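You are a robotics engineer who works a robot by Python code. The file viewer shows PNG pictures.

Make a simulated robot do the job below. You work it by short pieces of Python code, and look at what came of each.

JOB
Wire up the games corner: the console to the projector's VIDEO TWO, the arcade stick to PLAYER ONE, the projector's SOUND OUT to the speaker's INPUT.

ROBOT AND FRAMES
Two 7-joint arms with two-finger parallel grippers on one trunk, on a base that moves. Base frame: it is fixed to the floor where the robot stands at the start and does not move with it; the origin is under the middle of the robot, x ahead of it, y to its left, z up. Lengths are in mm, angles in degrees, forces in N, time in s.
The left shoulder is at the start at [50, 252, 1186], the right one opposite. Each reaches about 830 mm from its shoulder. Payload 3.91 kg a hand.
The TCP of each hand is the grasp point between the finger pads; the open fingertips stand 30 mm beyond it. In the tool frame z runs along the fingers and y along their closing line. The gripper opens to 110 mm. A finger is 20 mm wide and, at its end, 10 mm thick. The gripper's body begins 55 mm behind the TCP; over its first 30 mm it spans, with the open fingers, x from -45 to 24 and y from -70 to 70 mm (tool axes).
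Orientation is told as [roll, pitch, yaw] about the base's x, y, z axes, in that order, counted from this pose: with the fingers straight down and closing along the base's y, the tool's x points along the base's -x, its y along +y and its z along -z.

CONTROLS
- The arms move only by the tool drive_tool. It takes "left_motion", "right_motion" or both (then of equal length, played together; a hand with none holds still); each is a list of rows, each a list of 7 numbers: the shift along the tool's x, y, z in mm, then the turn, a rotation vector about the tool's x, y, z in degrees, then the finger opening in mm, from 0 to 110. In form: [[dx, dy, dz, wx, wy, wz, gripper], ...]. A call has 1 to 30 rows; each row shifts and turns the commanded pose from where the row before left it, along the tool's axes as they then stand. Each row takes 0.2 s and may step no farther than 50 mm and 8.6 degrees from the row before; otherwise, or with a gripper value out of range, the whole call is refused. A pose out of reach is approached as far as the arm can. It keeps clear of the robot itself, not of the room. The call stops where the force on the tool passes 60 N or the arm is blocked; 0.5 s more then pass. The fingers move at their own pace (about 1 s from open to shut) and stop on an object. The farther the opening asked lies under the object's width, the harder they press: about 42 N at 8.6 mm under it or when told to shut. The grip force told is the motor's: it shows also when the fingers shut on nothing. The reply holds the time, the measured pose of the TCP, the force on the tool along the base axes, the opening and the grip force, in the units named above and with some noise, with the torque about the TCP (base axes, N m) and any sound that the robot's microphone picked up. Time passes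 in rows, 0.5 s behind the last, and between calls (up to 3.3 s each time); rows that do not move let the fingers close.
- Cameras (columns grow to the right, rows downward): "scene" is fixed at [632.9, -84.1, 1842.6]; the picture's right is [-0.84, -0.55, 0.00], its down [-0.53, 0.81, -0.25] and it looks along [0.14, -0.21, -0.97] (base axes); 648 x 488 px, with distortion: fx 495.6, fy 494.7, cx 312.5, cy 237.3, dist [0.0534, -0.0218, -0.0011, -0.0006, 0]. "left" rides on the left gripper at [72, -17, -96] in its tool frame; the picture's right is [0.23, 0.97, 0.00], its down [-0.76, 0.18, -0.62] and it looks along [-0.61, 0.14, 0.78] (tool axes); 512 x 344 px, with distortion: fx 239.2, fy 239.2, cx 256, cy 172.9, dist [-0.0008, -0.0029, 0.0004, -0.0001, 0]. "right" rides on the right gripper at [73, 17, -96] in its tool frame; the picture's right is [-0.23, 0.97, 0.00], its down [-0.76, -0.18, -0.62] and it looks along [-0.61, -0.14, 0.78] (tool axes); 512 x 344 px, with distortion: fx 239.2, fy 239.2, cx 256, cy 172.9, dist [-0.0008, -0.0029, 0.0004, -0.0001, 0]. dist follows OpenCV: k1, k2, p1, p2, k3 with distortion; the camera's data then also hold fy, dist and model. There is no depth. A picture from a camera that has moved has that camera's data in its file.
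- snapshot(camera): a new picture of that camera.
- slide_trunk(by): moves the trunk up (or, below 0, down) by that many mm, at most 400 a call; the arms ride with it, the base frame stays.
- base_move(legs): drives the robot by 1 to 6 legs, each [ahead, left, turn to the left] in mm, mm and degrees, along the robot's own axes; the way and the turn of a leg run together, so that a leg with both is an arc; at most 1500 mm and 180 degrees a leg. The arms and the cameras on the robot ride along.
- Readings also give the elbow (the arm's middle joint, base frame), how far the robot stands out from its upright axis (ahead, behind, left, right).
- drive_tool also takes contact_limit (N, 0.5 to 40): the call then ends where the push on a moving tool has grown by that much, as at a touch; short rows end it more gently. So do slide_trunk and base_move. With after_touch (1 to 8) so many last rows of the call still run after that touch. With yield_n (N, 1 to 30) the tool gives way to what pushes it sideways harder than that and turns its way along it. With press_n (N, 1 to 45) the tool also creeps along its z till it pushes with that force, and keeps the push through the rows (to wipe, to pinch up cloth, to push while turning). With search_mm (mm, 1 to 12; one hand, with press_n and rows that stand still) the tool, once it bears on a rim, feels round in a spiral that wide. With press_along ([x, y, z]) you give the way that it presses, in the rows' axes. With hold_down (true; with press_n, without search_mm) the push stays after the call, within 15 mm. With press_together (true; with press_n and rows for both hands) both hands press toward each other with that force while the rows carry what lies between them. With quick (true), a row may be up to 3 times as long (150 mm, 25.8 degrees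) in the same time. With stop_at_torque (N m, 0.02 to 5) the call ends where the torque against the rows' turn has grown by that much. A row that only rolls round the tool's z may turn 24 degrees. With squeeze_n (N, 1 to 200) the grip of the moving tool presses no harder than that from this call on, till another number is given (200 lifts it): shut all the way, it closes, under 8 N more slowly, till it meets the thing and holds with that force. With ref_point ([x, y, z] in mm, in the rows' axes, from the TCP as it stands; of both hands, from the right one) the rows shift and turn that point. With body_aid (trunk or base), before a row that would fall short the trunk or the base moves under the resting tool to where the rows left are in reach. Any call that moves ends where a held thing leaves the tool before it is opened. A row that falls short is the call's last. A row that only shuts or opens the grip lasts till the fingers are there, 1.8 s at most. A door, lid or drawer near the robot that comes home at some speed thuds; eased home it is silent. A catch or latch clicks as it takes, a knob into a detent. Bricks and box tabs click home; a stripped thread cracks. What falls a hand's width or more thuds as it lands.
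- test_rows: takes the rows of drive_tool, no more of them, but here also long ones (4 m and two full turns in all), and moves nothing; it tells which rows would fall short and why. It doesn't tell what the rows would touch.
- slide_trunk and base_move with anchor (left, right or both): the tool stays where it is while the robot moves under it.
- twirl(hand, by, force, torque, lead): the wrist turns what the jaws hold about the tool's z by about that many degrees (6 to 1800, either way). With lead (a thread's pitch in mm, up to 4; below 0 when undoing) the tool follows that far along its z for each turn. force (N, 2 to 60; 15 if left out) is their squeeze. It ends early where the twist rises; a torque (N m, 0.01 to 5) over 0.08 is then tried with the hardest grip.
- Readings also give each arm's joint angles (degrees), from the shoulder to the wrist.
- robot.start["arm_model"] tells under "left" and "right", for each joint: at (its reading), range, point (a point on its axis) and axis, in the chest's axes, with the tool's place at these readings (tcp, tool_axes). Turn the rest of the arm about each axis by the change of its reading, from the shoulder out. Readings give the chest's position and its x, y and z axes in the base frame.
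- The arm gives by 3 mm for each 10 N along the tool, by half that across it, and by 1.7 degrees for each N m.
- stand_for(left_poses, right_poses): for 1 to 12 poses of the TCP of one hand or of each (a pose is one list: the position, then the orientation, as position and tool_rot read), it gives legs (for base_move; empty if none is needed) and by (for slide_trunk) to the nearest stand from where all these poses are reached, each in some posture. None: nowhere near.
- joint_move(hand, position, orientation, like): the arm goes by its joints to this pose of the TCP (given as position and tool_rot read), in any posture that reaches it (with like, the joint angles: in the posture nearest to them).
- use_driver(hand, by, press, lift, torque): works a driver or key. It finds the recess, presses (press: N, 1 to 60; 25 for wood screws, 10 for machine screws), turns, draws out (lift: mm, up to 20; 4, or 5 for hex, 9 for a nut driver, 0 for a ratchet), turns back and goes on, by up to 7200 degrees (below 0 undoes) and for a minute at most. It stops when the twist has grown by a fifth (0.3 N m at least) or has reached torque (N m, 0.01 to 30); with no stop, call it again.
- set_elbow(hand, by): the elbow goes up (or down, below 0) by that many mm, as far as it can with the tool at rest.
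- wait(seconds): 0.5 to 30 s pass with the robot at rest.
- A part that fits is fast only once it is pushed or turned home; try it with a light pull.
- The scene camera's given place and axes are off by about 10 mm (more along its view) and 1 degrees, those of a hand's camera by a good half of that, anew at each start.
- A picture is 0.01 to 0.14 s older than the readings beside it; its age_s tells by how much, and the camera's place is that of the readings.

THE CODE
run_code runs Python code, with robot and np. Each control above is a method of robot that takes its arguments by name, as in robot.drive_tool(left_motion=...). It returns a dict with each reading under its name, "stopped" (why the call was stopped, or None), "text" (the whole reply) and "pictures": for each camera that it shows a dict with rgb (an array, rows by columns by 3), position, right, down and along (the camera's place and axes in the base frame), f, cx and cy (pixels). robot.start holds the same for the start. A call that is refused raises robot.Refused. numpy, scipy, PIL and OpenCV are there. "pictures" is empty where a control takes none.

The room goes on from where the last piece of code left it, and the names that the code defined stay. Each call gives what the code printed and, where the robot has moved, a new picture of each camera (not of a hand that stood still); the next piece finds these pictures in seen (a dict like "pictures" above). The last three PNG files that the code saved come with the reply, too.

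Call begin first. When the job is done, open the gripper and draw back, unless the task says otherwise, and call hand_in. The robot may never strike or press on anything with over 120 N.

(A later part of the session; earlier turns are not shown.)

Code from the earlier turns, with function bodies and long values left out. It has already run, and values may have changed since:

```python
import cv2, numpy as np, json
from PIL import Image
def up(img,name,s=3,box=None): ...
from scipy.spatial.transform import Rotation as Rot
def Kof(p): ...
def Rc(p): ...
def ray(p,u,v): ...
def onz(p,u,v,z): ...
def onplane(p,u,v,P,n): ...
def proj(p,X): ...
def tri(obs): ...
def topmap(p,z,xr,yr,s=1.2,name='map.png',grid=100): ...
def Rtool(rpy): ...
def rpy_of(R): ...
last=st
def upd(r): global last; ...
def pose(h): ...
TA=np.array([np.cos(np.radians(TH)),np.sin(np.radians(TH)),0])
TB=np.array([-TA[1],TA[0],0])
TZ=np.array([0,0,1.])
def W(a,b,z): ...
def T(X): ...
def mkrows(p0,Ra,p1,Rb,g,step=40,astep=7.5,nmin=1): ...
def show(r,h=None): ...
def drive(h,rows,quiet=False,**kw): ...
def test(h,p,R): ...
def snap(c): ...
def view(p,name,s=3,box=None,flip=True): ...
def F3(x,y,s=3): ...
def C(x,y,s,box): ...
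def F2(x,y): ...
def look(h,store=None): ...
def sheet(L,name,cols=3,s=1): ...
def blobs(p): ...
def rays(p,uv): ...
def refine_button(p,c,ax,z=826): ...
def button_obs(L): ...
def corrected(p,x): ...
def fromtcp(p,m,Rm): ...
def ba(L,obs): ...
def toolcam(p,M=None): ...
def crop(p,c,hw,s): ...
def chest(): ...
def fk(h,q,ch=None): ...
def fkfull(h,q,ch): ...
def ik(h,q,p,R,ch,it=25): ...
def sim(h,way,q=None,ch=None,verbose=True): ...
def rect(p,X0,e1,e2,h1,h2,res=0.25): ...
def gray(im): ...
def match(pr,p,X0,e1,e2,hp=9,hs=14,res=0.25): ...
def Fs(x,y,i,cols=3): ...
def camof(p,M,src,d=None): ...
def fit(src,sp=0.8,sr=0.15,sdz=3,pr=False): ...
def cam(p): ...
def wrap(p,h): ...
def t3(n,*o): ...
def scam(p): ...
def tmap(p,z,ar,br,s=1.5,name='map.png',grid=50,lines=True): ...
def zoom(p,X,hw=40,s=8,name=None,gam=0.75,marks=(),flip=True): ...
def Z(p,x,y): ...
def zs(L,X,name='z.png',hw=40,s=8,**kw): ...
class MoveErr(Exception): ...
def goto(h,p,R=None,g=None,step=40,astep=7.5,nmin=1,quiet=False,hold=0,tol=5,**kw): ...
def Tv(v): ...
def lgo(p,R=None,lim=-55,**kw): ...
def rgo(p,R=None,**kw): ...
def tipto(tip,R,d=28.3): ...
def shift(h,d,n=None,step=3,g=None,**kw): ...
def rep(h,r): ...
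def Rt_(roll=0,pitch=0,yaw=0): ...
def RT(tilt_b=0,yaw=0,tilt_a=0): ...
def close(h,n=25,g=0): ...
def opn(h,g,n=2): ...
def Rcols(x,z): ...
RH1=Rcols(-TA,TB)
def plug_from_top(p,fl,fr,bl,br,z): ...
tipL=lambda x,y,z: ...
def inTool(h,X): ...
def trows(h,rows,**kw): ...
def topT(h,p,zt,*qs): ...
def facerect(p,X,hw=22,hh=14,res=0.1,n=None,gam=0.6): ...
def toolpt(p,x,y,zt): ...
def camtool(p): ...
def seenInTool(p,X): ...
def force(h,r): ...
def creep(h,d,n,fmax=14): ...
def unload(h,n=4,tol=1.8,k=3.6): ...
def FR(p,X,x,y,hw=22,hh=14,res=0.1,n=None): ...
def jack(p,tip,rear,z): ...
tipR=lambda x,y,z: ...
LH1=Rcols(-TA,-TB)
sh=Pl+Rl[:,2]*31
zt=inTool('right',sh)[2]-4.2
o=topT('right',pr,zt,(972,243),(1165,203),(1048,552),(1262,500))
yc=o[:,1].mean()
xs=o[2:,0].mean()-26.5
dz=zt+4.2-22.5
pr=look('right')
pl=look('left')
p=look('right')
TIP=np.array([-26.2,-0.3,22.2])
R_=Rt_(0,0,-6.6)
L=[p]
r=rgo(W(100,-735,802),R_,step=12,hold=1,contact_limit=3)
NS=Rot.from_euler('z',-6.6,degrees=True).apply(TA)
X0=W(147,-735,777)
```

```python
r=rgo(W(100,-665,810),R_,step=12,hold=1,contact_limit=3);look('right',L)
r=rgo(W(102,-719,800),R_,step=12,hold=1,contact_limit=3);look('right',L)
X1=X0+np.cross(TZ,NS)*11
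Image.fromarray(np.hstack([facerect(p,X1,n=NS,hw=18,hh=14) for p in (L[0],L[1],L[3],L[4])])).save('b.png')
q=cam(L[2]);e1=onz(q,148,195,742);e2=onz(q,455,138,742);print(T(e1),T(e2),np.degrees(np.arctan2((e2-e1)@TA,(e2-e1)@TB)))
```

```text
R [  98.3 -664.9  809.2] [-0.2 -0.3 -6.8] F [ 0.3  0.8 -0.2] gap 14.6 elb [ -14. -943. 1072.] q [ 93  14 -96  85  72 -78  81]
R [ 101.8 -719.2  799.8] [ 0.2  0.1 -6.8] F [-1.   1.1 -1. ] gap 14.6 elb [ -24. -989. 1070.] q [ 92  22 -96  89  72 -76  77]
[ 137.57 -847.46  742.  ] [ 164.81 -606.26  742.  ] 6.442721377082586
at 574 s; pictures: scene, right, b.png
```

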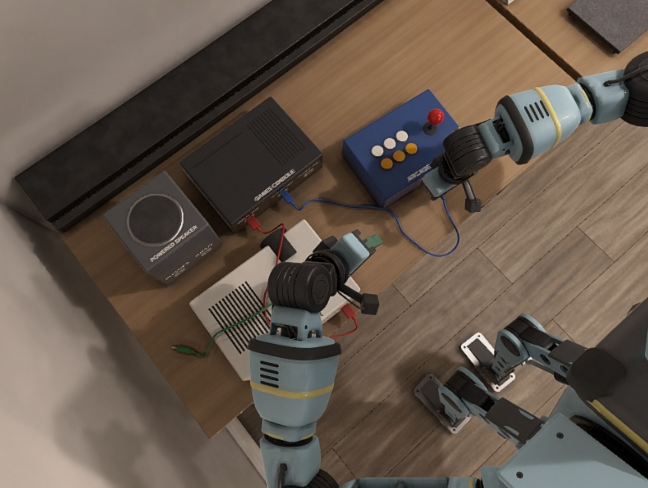

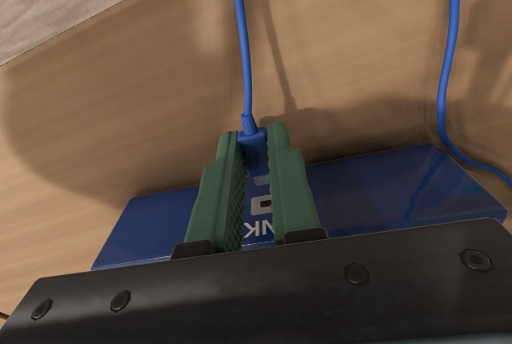

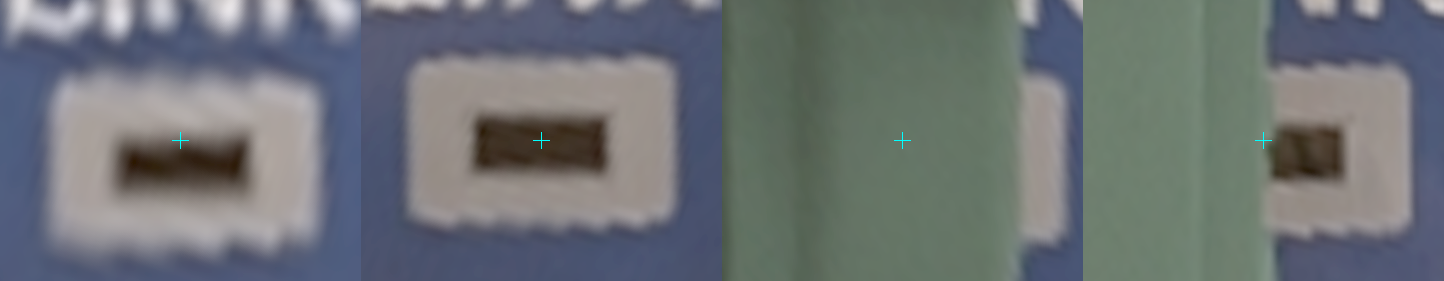

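```python
kw=dict(hw=18,n=NS)
LK=t3('LINK',FR(L[0],X1,182,164,**kw),FR(L[1],X1,540,144,**kw),FR(L[3],X1,1067-133,160,**kw),FR(L[4],X1,1344-65,153,**kw))
p=L[4];Xs=onplane(*FR(p,X1,1344-65,153,**kw),LK,NS)
d=seenInTool(p,Xs)-TIP;print(d)
r=trows('right',[[(d[0]+4)/4,d[1]/4,d[2]/4,0,0,0,0]]*4+[[0]*7],contact_limit=3)
p=look('right');zoom(p,tipR(*TIP),28,14,'a.png',gam=0.6,marks=[tipR(*TIP)]);
```

```text
LINK [ 145.1 -724.9  778.7] [0.2, 0.7, 0.5, 0.0]
[-16.28  -0.36  -1.34]
R [ 115.6 -720.3  801.1] [ 0.1  0.1 -6.8] F [ 0.4  0.2 -0.1] M [ 0.04  0.   -0.01] gap 14.6 42.3
at 575 s; pictures: scene, right, a.png
```

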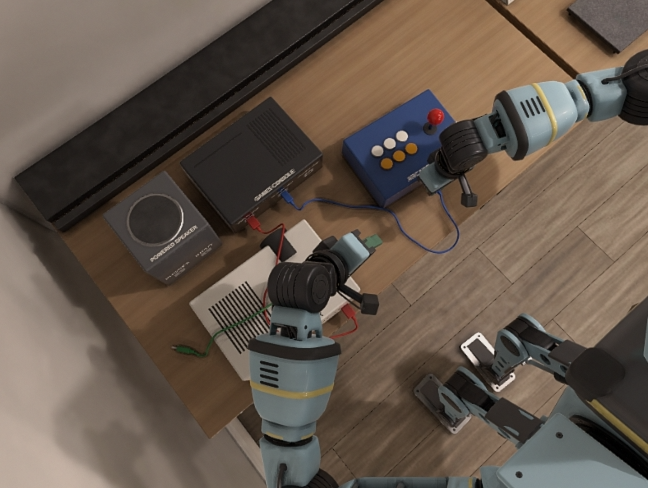

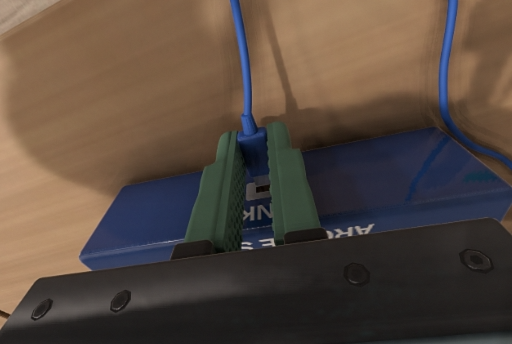

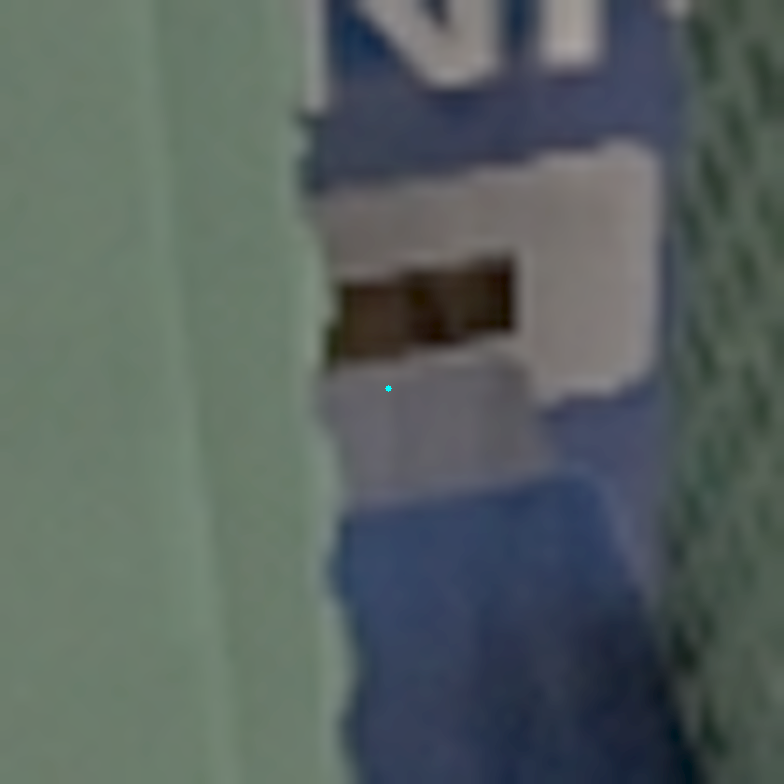

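```python
e=seenInTool(p,onplane(*Z(p,517,293),LK,NS));be=toolpt(p,548,440,20.3);print('slot right edge',e,'blade right',be)
dy=(e[1]+6.45)-(be[1]+5.9);dz=np.clip(e[2]-TIP[2],-1.0,1.0);print(dy,dz)
r=trows('right',[[0,dy,dz,0,0,0,0],[0]*7])
r=trows('right',[[-1,0,0,0,0,0,0]]*12,contact_limit=4)
r=creep('right',Tv(NS)*1.2,10,13)
p=look('right');zoom(p,tipR(*TIP),28,14,'a.png',gam=0.6,marks=[tipR(*TIP)]);
```

```text
slot right edge [-29.32  -6.9   20.95] blade right [-20.11  -6.12  20.3 ]
-0.23065973526531636 -1.0
R [ 115.6 -721.2  801.2] [ 0.2  0.1 -6.8] F [-0.8  1.3 -0.2] M [-0.01  0.04  0.04] gap 14.6 42.0
R [ 120.  -720.6  801.8] [ 0.   0.3 -6.9] F [ 0.7 -0.2 -0.7] M [0.   0.03 0.02] gap 14.6 41.7 stopped in row 7 (right hand): the force on the tool changed by as much as was asked; the commanded pose now lies on the row's line, as far along as the tool got
R [ 120.2 -720.6  801.8] [-0.2  0.3 -6.7] F [-1.5  0.1 -0.2] M [-0.01  0.12 -0.01] gap 14.6 42.1
R [ 120.2 -722.2  801.7] [-0.2  0.3 -6.7] F [-2.9 -0.2  0.2] M [ 0.    0.13 -0.01] gap 14.6 42.1
R [ 122.5 -722.4  800.8] [-0.1  0.4 -6.6] F [-4.1  0.2  0.2] M [ 0.01  0.12 -0.01] gap 14.6 41.8
R [ 123.  -722.3  800.9] [-0.2  0.5 -6.8] F [-5.9 -1.  -0.6] M [-0.02  0.2  -0.02] gap 14.6 42.6
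R [ 123.2 -722.   801.2] [-0.2  0.6 -6.8] F [-6.7 -0.5  0.1] M [ 0.01  0.21 -0.03] gap 14.6 41.8
R [ 123.6 -722.   801.2] [-0.3  0.6 -6.7] F [-8.1  0.2 -0.2] M [-0.01  0.24 -0.02] gap 14.6 42.7
R [ 122.8 -721.8  801.2] [-0.1  0.7 -6.6] F [-9.3  0.5 -0.2] M [ 0.02  0.26 -0.01] gap 14.6 42.2
R [ 124.5 -721.5  801.5] [-0.2  0.9 -6.7] F [-11.4   0.4  -0. ] M [0.04 0.27 0.01] gap 14.6 41.9
R [ 124.7 -721.5  801.5] [-0.2  1.  -6.6] F [-12.5   0.2  -0. ] M [ 0.03  0.31 -0.03] gap 14.6 41.8
R [ 127.6 -722.4  800.9] [-0.2  0.8 -6.6] F [-9.2 -0.3  0.2] M [ 0.02  0.25 -0.05] gap 14.6 42.1 heard: snap
at 584 s; pictures: scene, right, a.png
```

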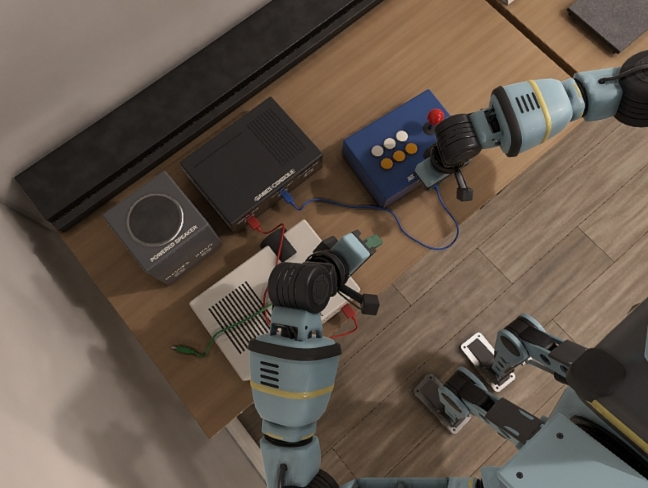

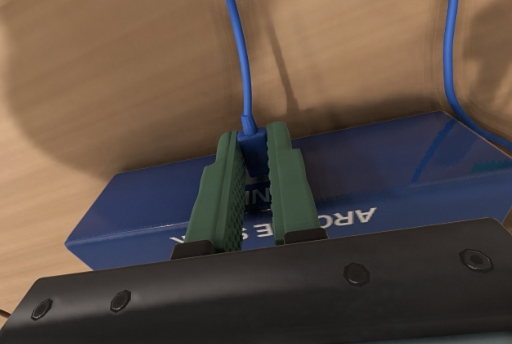

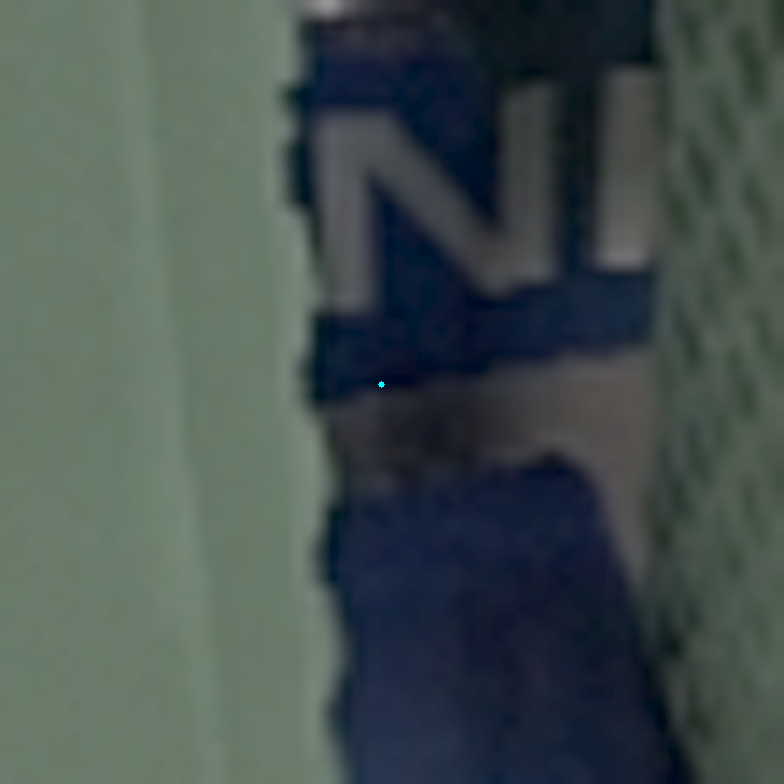

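```python
r=creep('right',Tv(NS)*1.0,6,13)
r=unload('right')
r=opn('right',28,3)
r=shift('right',(0,0,50),step=8,contact_limit=4)
r=rgo(W(105,-740,880),R_,g=90,step=15,hold=1)
p=look('right');view(p,'a.png',2);zoom(p,W(135,-724,778),40,8,'b.png',gam=0.6);
```

```text
R [ 128.8 -721.4  801.5] [-0.2  0.8 -6.6] F [-10.4  -0.   -0.2] M [ 0.02  0.26 -0.06] gap 14.6 41.5
R [ 128.8 -721.4  801.5] [-0.2  1.1 -6.8] F [-12.8   0.1  -0.2] M [ 0.03  0.29 -0.03] gap 14.6 42.4
R [ 128.9 -721.5  801.6] [-0.2  1.1 -6.7] F [-14.6   1.2   0.1] M [0.04 0.32 0.  ] gap 14.6 41.4
R [ 128.9 -721.5  801.6] [-0.2  1.1 -6.7] F [-14.5   1.    0.1] M [0.05 0.33 0.02] gap 14.6 42.0
R [ 128.8 -721.5  801.4] [ 0.   0.7 -6.7] F [-6.7  1.2 -0.1] M [ 0.    0.17 -0.01] gap 14.6 41.7
R [ 128.6 -721.5  801.3] [-0.1  0.3 -6.7] F [-2.6  1.3  0.2] M [0.05 0.11 0.05] gap 14.6 41.7
R [ 128.6 -721.5  801.3] [-0.2  0.2 -6.6] F [-0.5  0.8  0. ] M [0.06 0.09 0.01] gap 14.6 42.2
R [ 128.4 -721.8  802. ] [-0.2  0.2 -6.6] F [ 0.3  0.4 -1. ] M [ 0.01 -0.02 -0.02] gap 27.8 0.1
R [ 128.3 -724.   852.2] [-0.2  0.2 -6.6] F [ 0.7 -0.3  0.4] M [-0.01 -0.01 -0.01] gap 27.8 0.1
R [ 104.3 -738.7  879.5] [ 0.   0.1 -6.6] F [ 0.4  0.  -0.4] gap 89.9 elb [  -22. -1019.  1114.] q [100  27 -93  97  78 -83  78]
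at 596 s; pictures: scene, right, a.png, b.png
```

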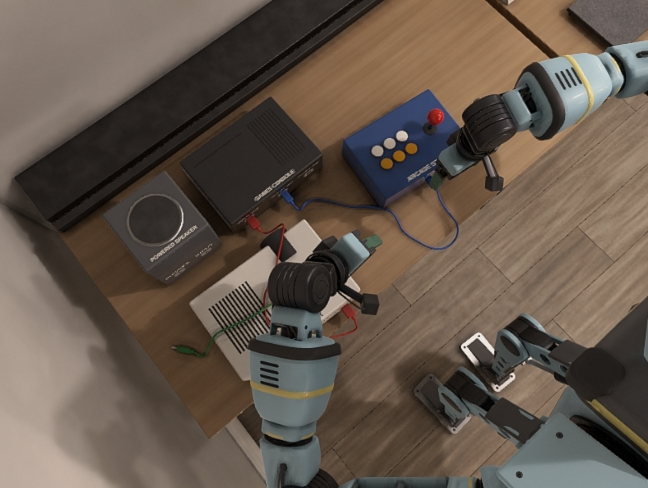

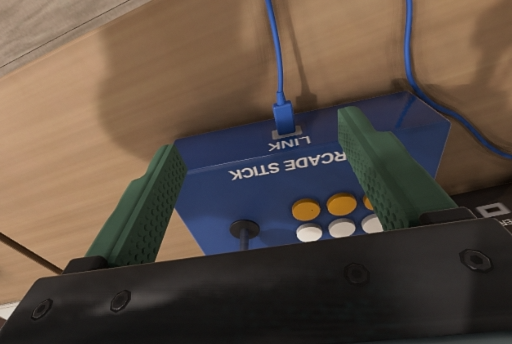

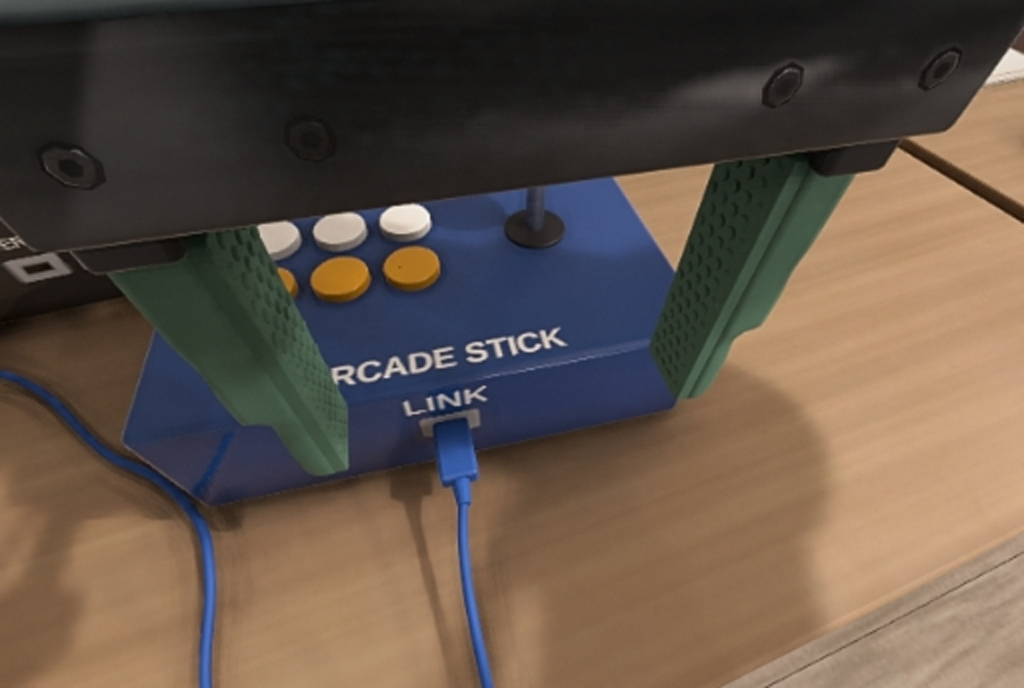

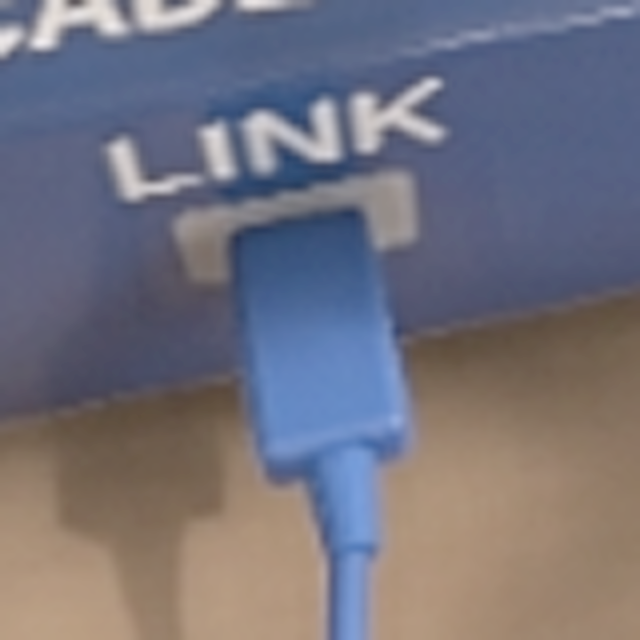

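```python
r=rgo(W(60,-800,980),Rt_(10,0,0),g=20)
r=lgo(W(110,-330,960),Rt_(-10,0,0),g=60)
r=upd(robot.base_move(legs=[[45,-10,0]],contact_limit=5));print(T(list(r['robot x, y, heading'][:2])+[0]),T(r['left_elbow']),T(r['left_position']),T(r['right_position']),r['stopped'])
r=lgo(W(185,-110,920),Rt_(0,0,25),step=25)
r=lgo(W(195,-75,835),Rt_(0,0,35),step=15,hold=1,contact_limit=4)
p=look('left');zoom(p,W(192,-72,747),50,7,'a.png',gam=0.6);
```

```text
R [  59.9 -801.8  978.7] [10.2 -0.2  0.2] F [-0.3  0.2 -0.2] gap 20.3 elb [  -76. -1113.  1154.] q [105  46 -84 116  89 -84  69]
L [ 110.1 -329.5  963. ] [-9.9 -0.1 -0.2] F [-0.9  0.1  0.5] gap 60.3 elb [-141. -123. 1097.] q [ 83  57 -57 103  84 -94  41]
[-334.04 -647.97    0.  ] [ -95.1  -132.31 1094.4 ] [ 154.07 -338.25  962.1 ] [ 104.52 -811.44  979.8 ] None
L [ 185.1 -109.   921. ] [ 0.1  0.  25.2] F [ 0.5 -0.4 -0.4] gap 60.3 elb [-121. -112. 1111.] q [ 83  64 -58  72  76 -91  30]
L [196.1 -76.7 834.8] [ 0.   0.  34.7] F [ 0.3  0.8 -0.6] gap 60.3 elb [-105. -133. 1079.] q [ 78  57 -58  55  74 -82  29]
at 607 s; pictures: scene, right, left, a.png
```

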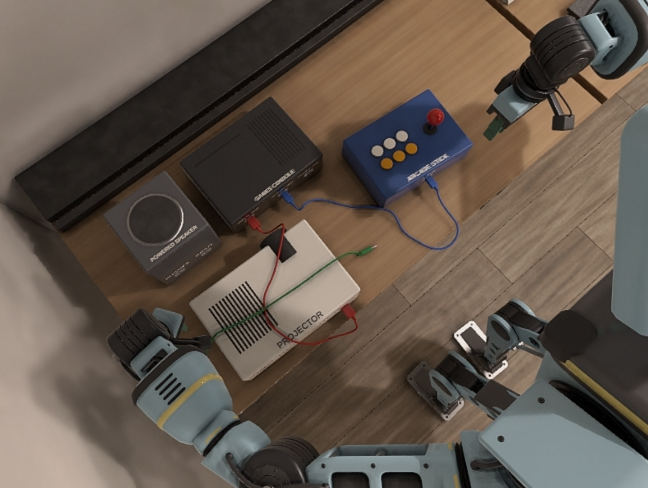

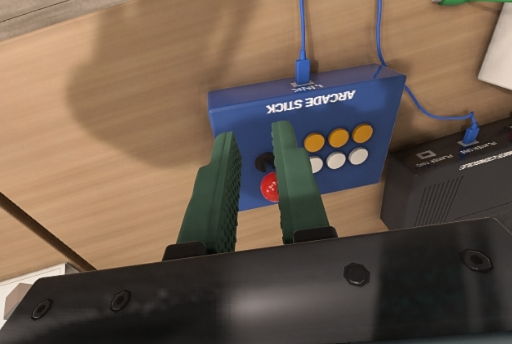

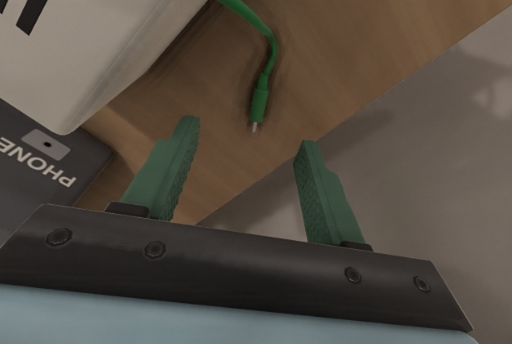

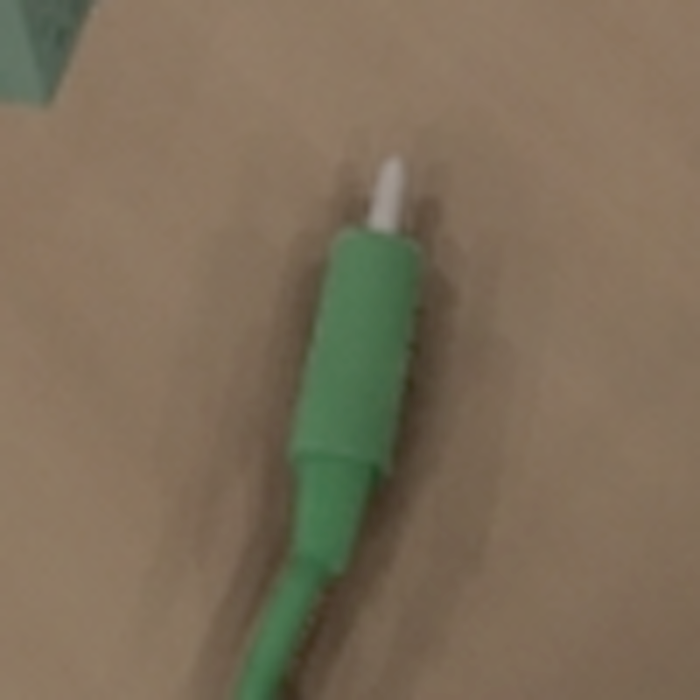

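```python
t,b,d,yaw=jack(p,(396,155),(340,470),747)
Rg=Rt_(0,0,yaw);c=t-d*32
r=lgo(tipto([c[0],c[1],770],Rg),Rg,g=24,step=12,hold=2,contact_limit=4)
r=lgo(tipto([c[0],c[1],744.5],Rg),Rg,step=5,contact_limit=4)
r=close('left',20)
r=shift('left',(0,0,50),step=10)
p=look('left');zoom(p,tipL(-5,0,25),50,7,'b.png');
r=lgo(W(190,-85,930),Rt_(0,0,10),step=20)
r=lgo(W(185,-200,955),Rt_(0,0,-50),step=15)
RL=Rt_(0,0,-90)
r=lgo(W(180,-300,965),RL,step=15)
```

```text
tip [213.1 -57.7 747. ] rear [182.  -82.5 747. ] len 39.7 yaw 38.6
L [187.5 -76.9 797.3] [-0.1  0.1 38.5] F [ 0.4 -0.4  0.6] gap 23.8 elb [-106. -139. 1064.] q [ 74  55 -58  53  74 -77  32]
L [188.1 -78.1 773. ] [-0.1  0.1 38.5] F [ 0.9 -0.   0.3] gap 23.8 elb [-101. -146. 1050.] q [ 73  53 -58  49  73 -75  30]
L [188.  -77.6 773.2] [ 0.  -0.1 38.5] F [0.1 0.1 0. ] M [ 0.   -0.01  0.  ] gap 9.9 21.2
L [188.2 -78.2 823.7] [ 0.1 -0.2 38.5] F [ 0.1  0.1 -1. ] M [-0.01  0.04  0.01] gap 9.9 21.8
L [190.2 -82.8 930. ] [-0.2 -0.1 10.1] F [ 0.2  0.1 -1.1] gap 9.9 elb [-117. -115. 1115.] q [ 84  63 -57  66  75 -92  10]
L [ 185.6 -201.2  953.1] [ -0.2   0.1 -50.1] F [-0.8  0.2 -0.1] gap 9.9 elb [-111. -120. 1114.] q [ 86  61 -59  86  77 -97 -29]
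L [ 180.2 -302.2  966.7] [  0.    0.5 -90.1] F [ 0.6 -0.9  0.2] gap 9.9 elb [ -80. -137. 1111.] q [  90   55  -64   97   78 -100  -52]
at 619 s; pictures: scene, left, b.png
```

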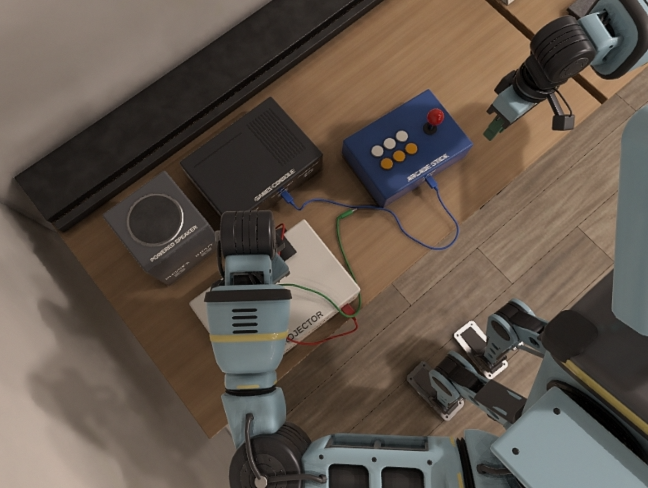

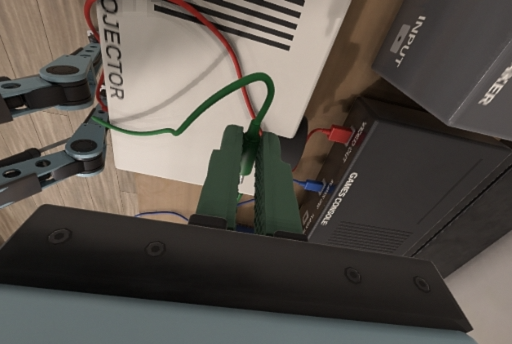

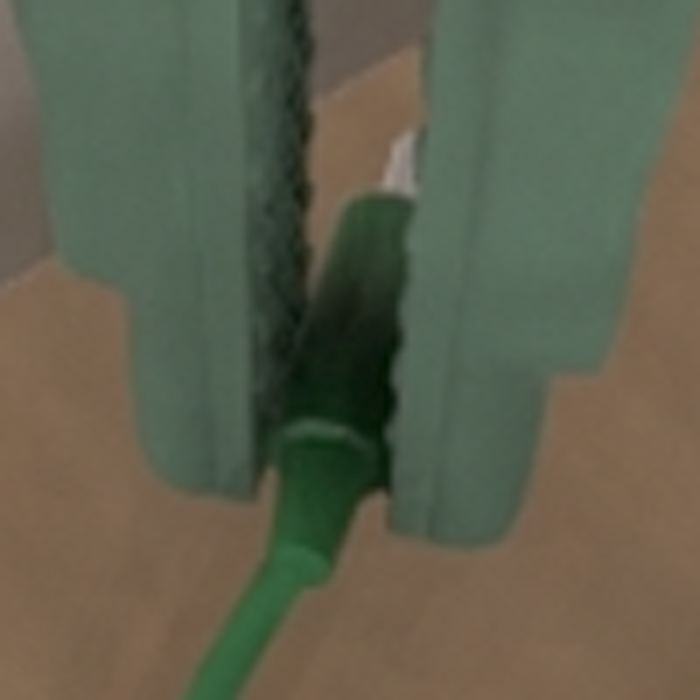

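```python
s=snap('scene'); tmap(scam(s),790,(-150,450),(-900,50),s=1.2,name='map.png')
pl=look('left'); view(pl,'l.png',s=2.5)
pr=look('right'); view(pr,'r.png',s=2.5)
print(T(pose('left')[0]),T(pose('right')[0]))
print(last['text'])
```

```text
[ 180.22 -302.17  966.7 ] [ 104.95 -811.83  979.6 ]
t: 619.2
left_position: [816.4, -194.8, 966.7]
left_tool_rot: [0.0, 0.5, -107.2]
left_contact_force: [0.3, -1.0, 0.2]
left_torque: [-0.01, 0.01, -0.01]
left_finger_gap: 9.9
left_gripper_force: 21.6
left_joint angles: [90.0, 55.2, -63.5, 96.8, 78.2, -99.5, -52.3]
left_elbow: [616.4, 39.7, 1110.9]
right_position: [594.6, -659.8, 979.6]
right_tool_rot: [10.0, -0.1, -17.0]
right_contact_force: [0.2, 0.1, 0.5]
right_torque: [0.0, 0.0, 0.01]
right_finger_gap: 20.3
right_gripper_force: 0.0
right_joint angles: [105.0, 46.3, -83.8, 116.2, 89.5, -83.7, 69.4]
right_elbow: [375.0, -914.9, 1152.3]
left joints allow a turn about the tool's z of: [120.0, -230.0]
trunk travel left (down, up): [-440.0, 74.0]
robot x, y, heading: [223.3, -374.3, -17.2]
stands out: [568.0, 280.0, 586.0, 539.0]
chest position: [256.1, -386.7, 1189.0]
chest axes: [[0.8852, -0.272, -0.3773], [0.2937, 0.9559, 0.0001], [0.3606, -0.111, 0.9261]]
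at 619 s; pictures: map.png, l.png, r.png
```

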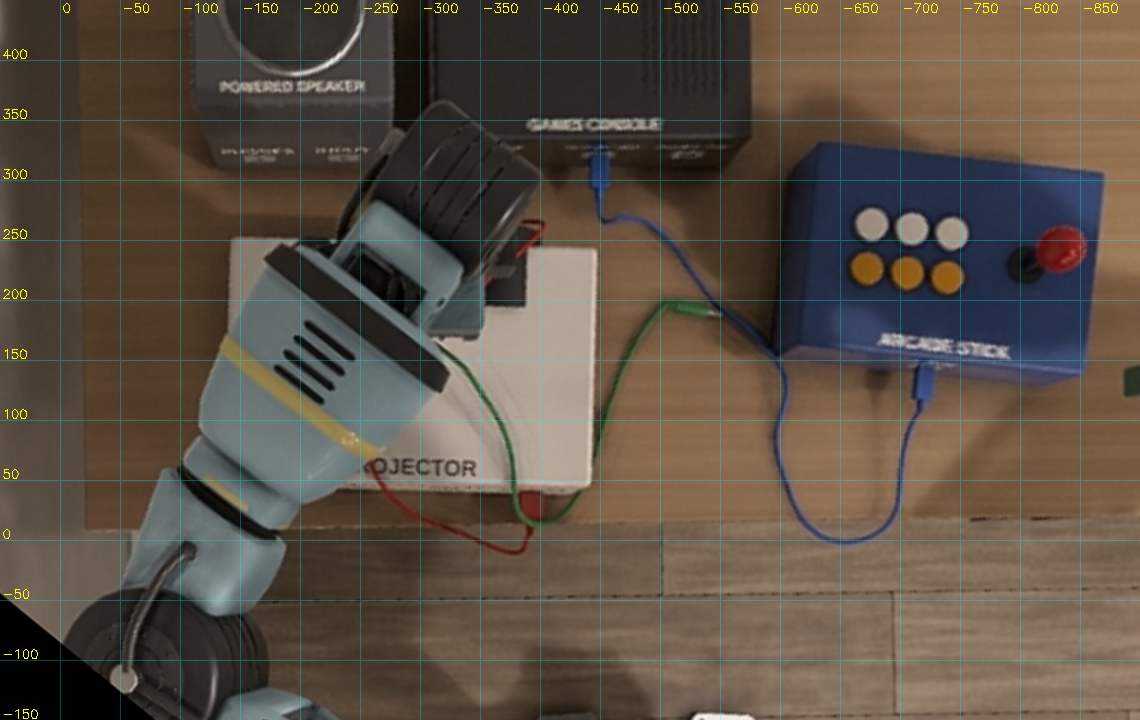

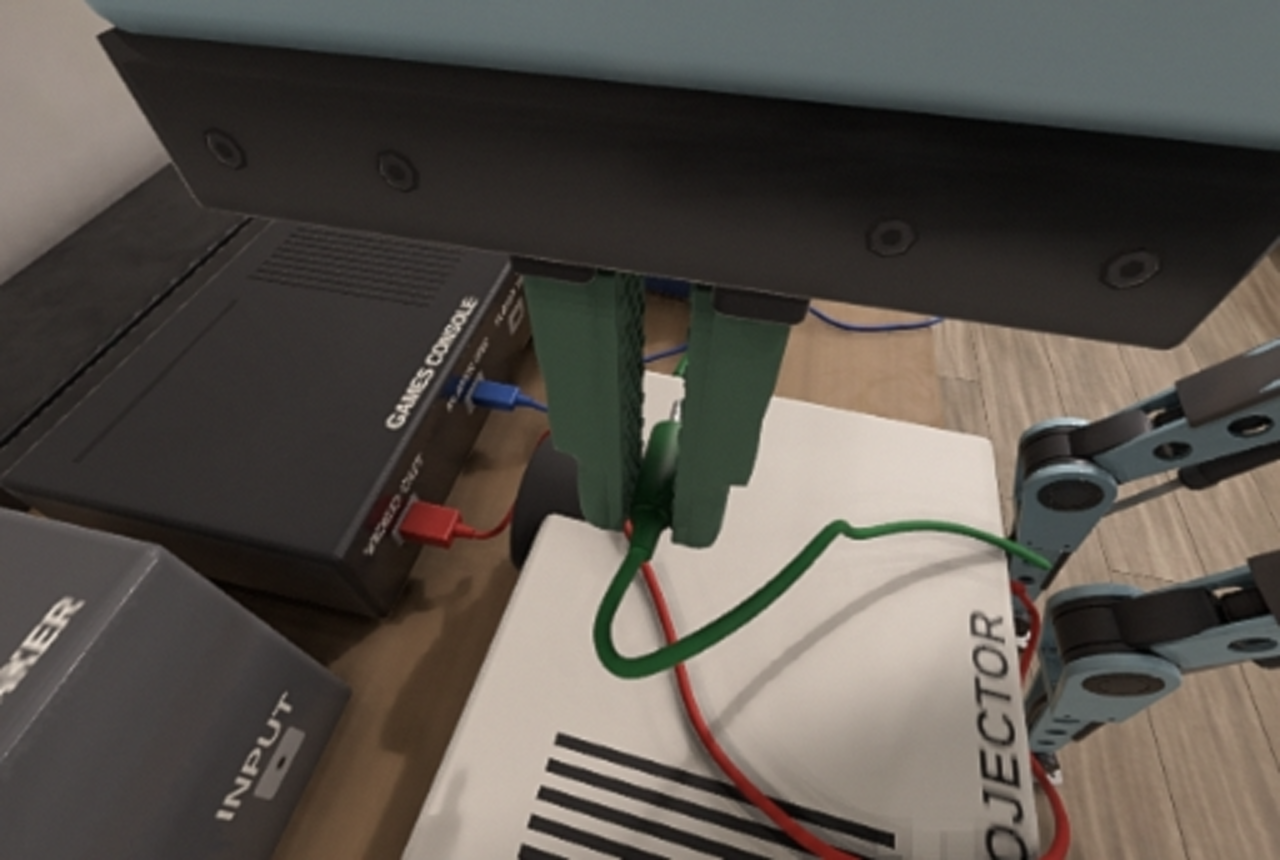

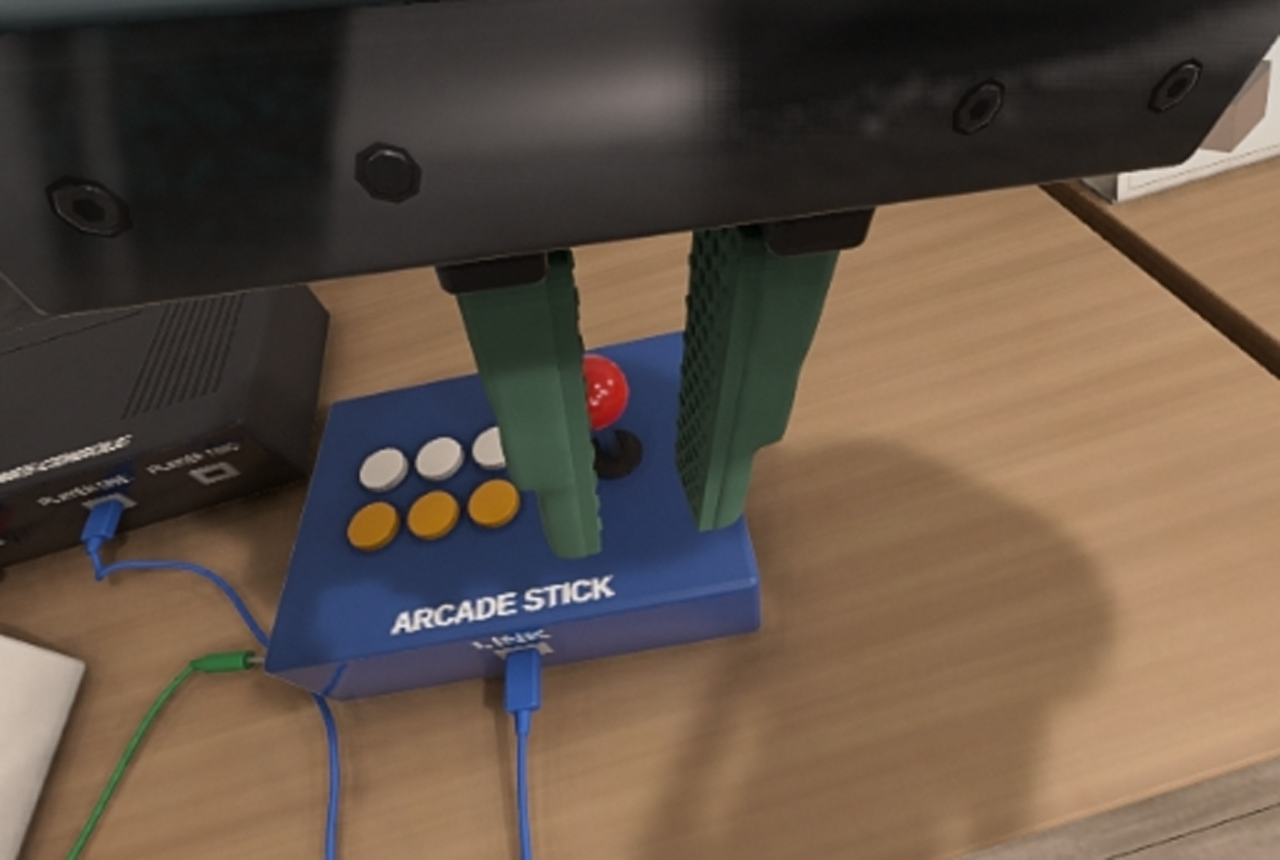

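```python
way=[(W(110,-820,1020),RT(0,0,70)),(W(140,-690,1000),RH1),(W(180,-480,960),RH1),(W(180,-392,942),RH1),(W(180,-350,942),RH1)]
sim('right',way)
Rl=pose('left')[1]
# left pitched by 20 deg
for sgn in (1,-1):
    Rn=Rl@Rot.from_rotvec([0,np.radians(20*sgn),0]).as_matrix()
    print(sgn,'z axis',Tv(Rn[:,2]).round(2),'x',Tv(Rn[:,0]).round(2))
print(Tv(Rt_(0,-20,0)[:,2]).round(2),Tv(Rt_(0,-20,0)[:,0]).round(2), Tv(Rt_(0,-20,-90)[:,2]).round(2))
sim('left',[(W(180,-290,966),Rt_(0,-20,-90))])
```

```text
sim [ 110. -820. 1020.] q [ 76.  64. -62. 111. 137. -50.  18.] elbow [ -133. -1189.  1091.] max b -1137 min z 1091 err 0.0
sim [ 140. -690. 1000.] q [ 67.  40. -59. 100. 143. -41.   5.] elbow [  -79. -1097.   999.] max b -1097 min z 999 err 0.0
sim [ 180. -480.  960.] q [ 73.   6. -67.  69. 137. -35.   1.] elbow [ -15. -909.  979.] max b -909 min z 978 err 0.0
sim [ 180. -392.  942.] q [ 73. -11. -65.  48. 137. -38.  -8.] elbow [ -22. -810.  990.] max b -810 min z 980 err 0.1
sim [ 180. -350.  942.] q [ 76. -22. -61.  31. 138. -42. -15.] elbow [ -31. -753. 1017.] max b -753 min z 1017 err 0.0
1 z axis [ 0.    0.35 -0.94] x [0.   0.94 0.35]
-1 z axis [-0.   -0.33 -0.94] x [ 0.    0.94 -0.33]
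[ 0.34  0.   -0.94] [-0.94 -0.   -0.34] [ 0.   -0.34 -0.94]
sim [ 180. -290.  966.] q [ 84.  60. -56.  91.  94. -90. -64.] elbow [-109. -122. 1107.] max b -122 min z 1107 err 0.0
at 619 s; pictures: none, as the robot has not moved
```

```python
lgo(W(175,-335,966),Rt_(0,0,-90),step=10)
rgo(W(110,-820,1020),RT(0,0,70),g=24)
rgo(W(140,-690,1000),RH1)
rgo(W(175,-500,950),RH1,step=25)
pl=look('left'); pr=look('right'); view(pr,'r.png',s=2.5)
```

```text
L [ 174.9 -333.4  964.9] [  0.   -0.4 -89.8] F [ 0.7 -0.6 -0.7] gap 9.9 elb [ -69. -148. 1108.] q [  90   53  -63   99   78 -100  -47]
R [ 110.8 -818.2 1021.3] [70.   0.   0.2] F [0.5 0.1 0. ] gap 24.0 elb [ -132. -1184.  1089.] q [ 75  63 -61 110 136 -51  19]
R [ 139.8 -691.8  999.5] [89.9  0.  -0.4] F [-0.3  0.6  0.4] gap 24.0 elb [  -77. -1099.  1001.] q [ 66  40 -59 100 143 -40   5]
R [ 174.1 -499.5  949.6] [90.1  0.1  0. ] F [-1.   0.5  0.5] gap 24.0 elb [ -24. -924.  967.] q [ 70   9 -65  72 136 -36   0]
at 626 s; pictures: scene, right, left, r.png
```

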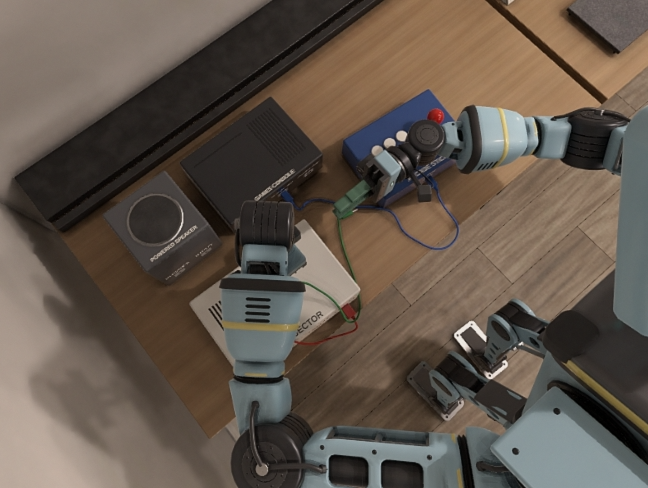

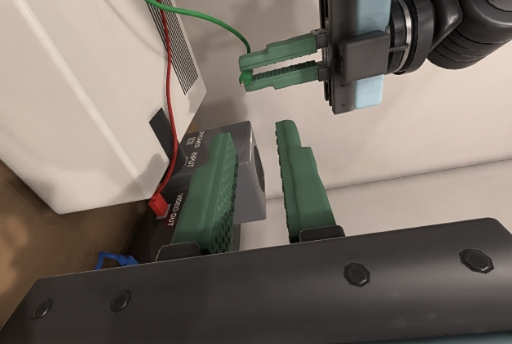

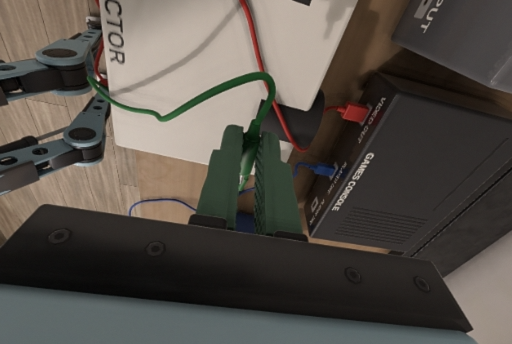

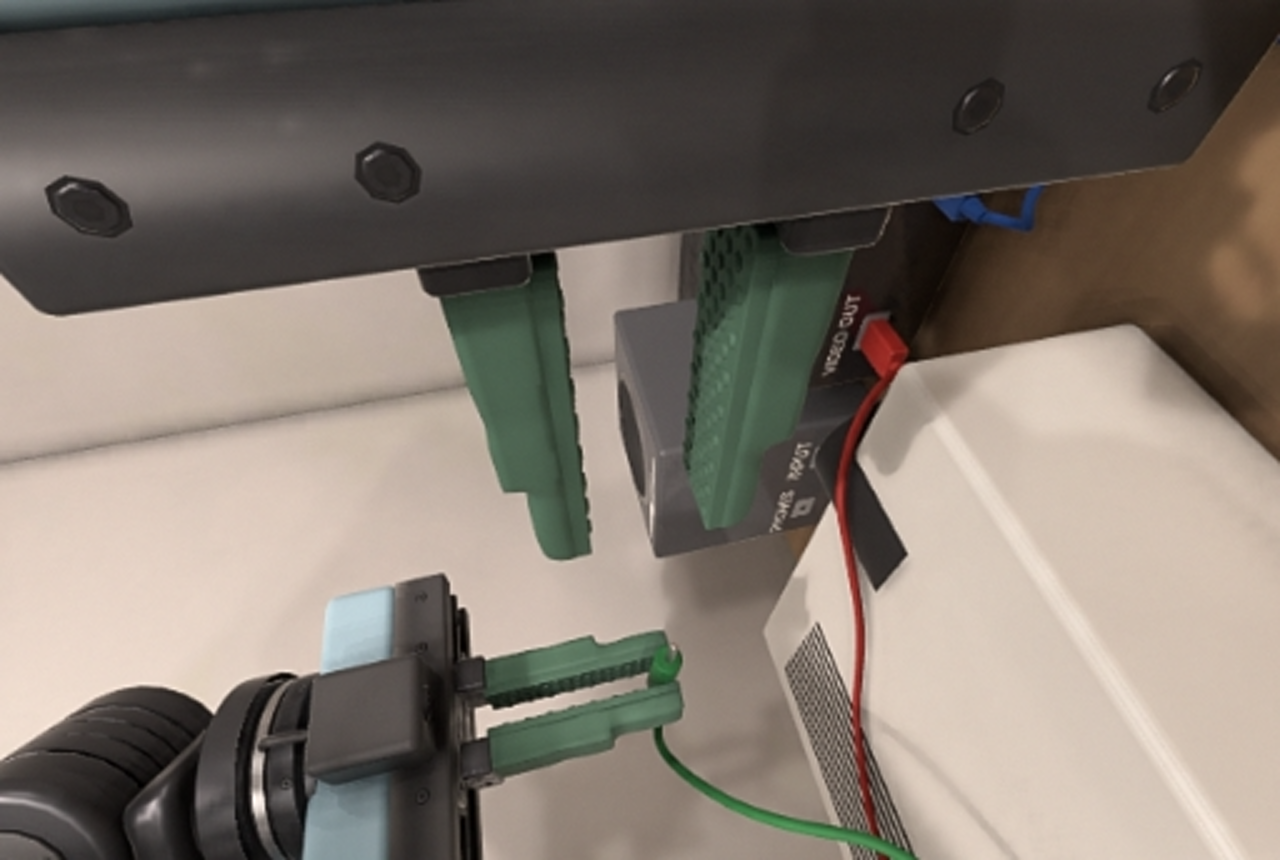

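```python
rgo(W(175,-412,940),RH1,step=15,hold=2,contact_limit=5)
pl=look('left'); pr=look('right')
X=tipL(-20,0,25)
zs([pl,pr],X,hw=40,s=8)
```

```text
R [ 175.5 -411.9  939.6] [90.1  0.1  0. ] F [ 1.   0.5 -0.8] gap 24.0 elb [ -23. -836.  977.] q [ 72  -7 -65  54 135 -37  -5]
at 630 s; pictures: scene, right, z.png
```

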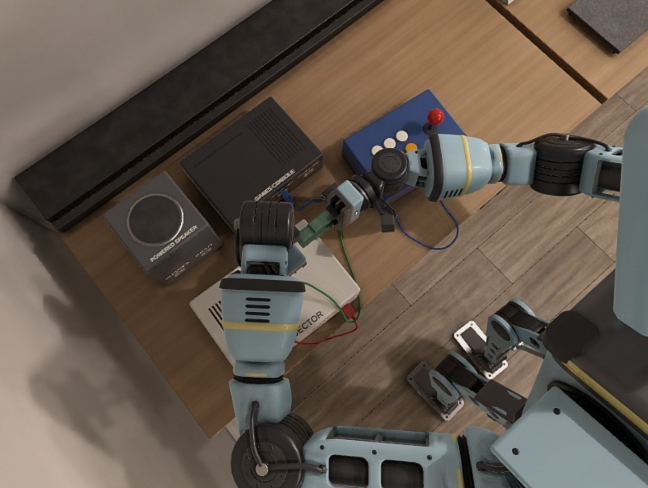

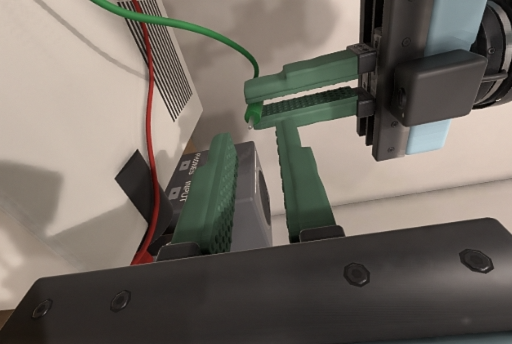

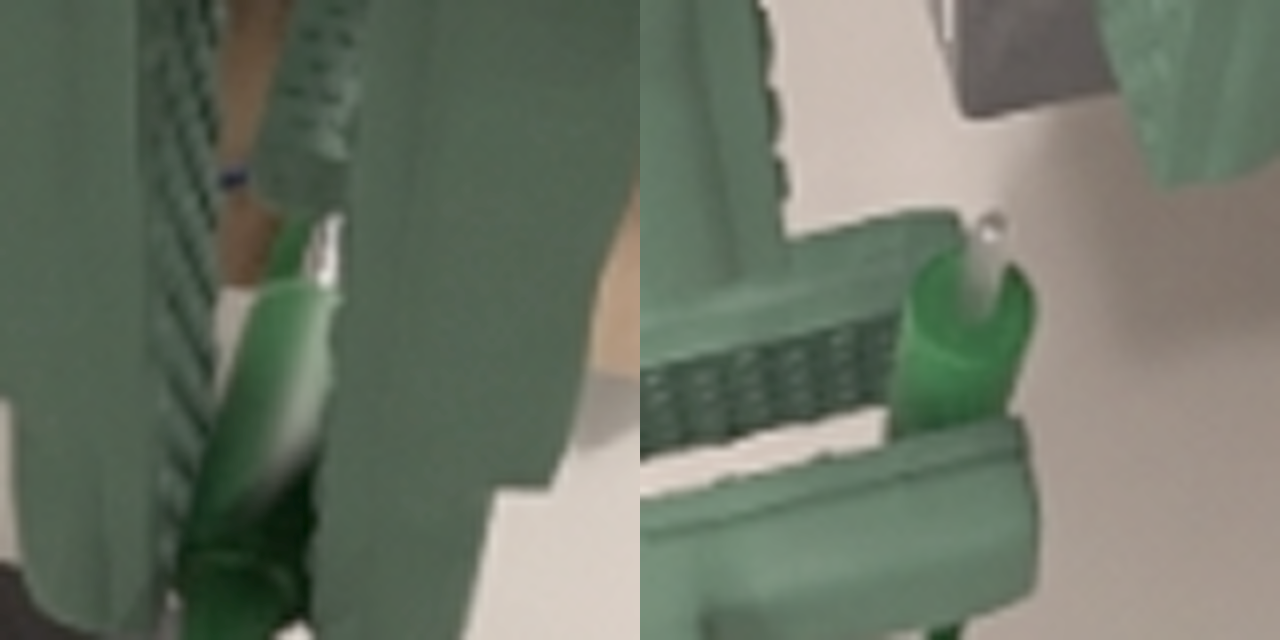

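```python
Pl,Rl=pose('left')
tipP=onplane(*Z(pr,991,226),Pl,Rl[:,1]); shP=onplane(*Z(pr,971,304),Pl,Rl[:,1])
print('plane',inTool('left',tipP).round(1),inTool('left',shP).round(1),np.linalg.norm(tipP-shP))
tip=t3('tip',Z(pl,333,215),Z(pr,991,226));print(inTool('left',tip).round(1),inTool('right',tip).round(1))
print('right tool',inTool('right',tipP).round(1),inTool('right',shP).round(1))
print('rear',toolpt(pl,243,590,24.5).round(1),'rear top',toolpt(pl,243,552,19.5).round(1),'sh top',toolpt(pl,298,283,20.5).round(1), 'tip',toolpt(pl,333,213,26).round(1))
```

```text
plane [-33.7  -0.   28. ] [-20.9  -0.   26.5] 12.873031702183535
tip [ 175.6 -366.8  937. ] [0.3, 0.3]
[-33.1   0.6  28. ] [-0.2 -2.7 45.1]
right tool [ 0.5 -2.7 44.5] [ 0.5 -1.3 57.3]
rear [ 6.5 -0.3 24.5] rear top [ 6.4 -0.2 19.5] sh top [-19.4   1.   20.5] tip [-32.    0.3  26. ]
at 630 s; pictures: none, as the robot has not moved
```

```python
shL=np.array([-20.3,0.3,26.5])
S0=tipL(*shL)
Rn=Rt_(0,-6,-90)
lgo(S0-Rn@shL,Rn,nmin=3,hold=2)
S1=tipL(*shL); print('shoulder',T(S1).round(1),inTool('right',S1).round(1))
rgo(S1-RH1@np.array([0,0,36.]),RH1,g=14,step=5,hold=2,contact_limit=4)
pl=look('left'); pr=look('right')
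zs([pl,pr],S1,hw=40,s=8)
```

```text
L [ 173.1 -331.   963.1] [  0.4  -5.6 -89.9] F [ 0.1 -0.5 -0.2] gap 9.9 elb [ -82. -142. 1104.] q [ 87  54 -61  99  81 -96 -50]
shoulder [ 173.6 -353.8  938.7] [ 1.9 -1.1 58.3]
R [ 174.2 -390.2  939.4] [90.1  0.   0. ] F [ 0.2 -0.1 -0.6] gap 13.9 elb [ -26. -807.  987.] q [ 72 -11 -64  49 135 -38  -7]
at 633 s; pictures: scene, right, left, z.png
```

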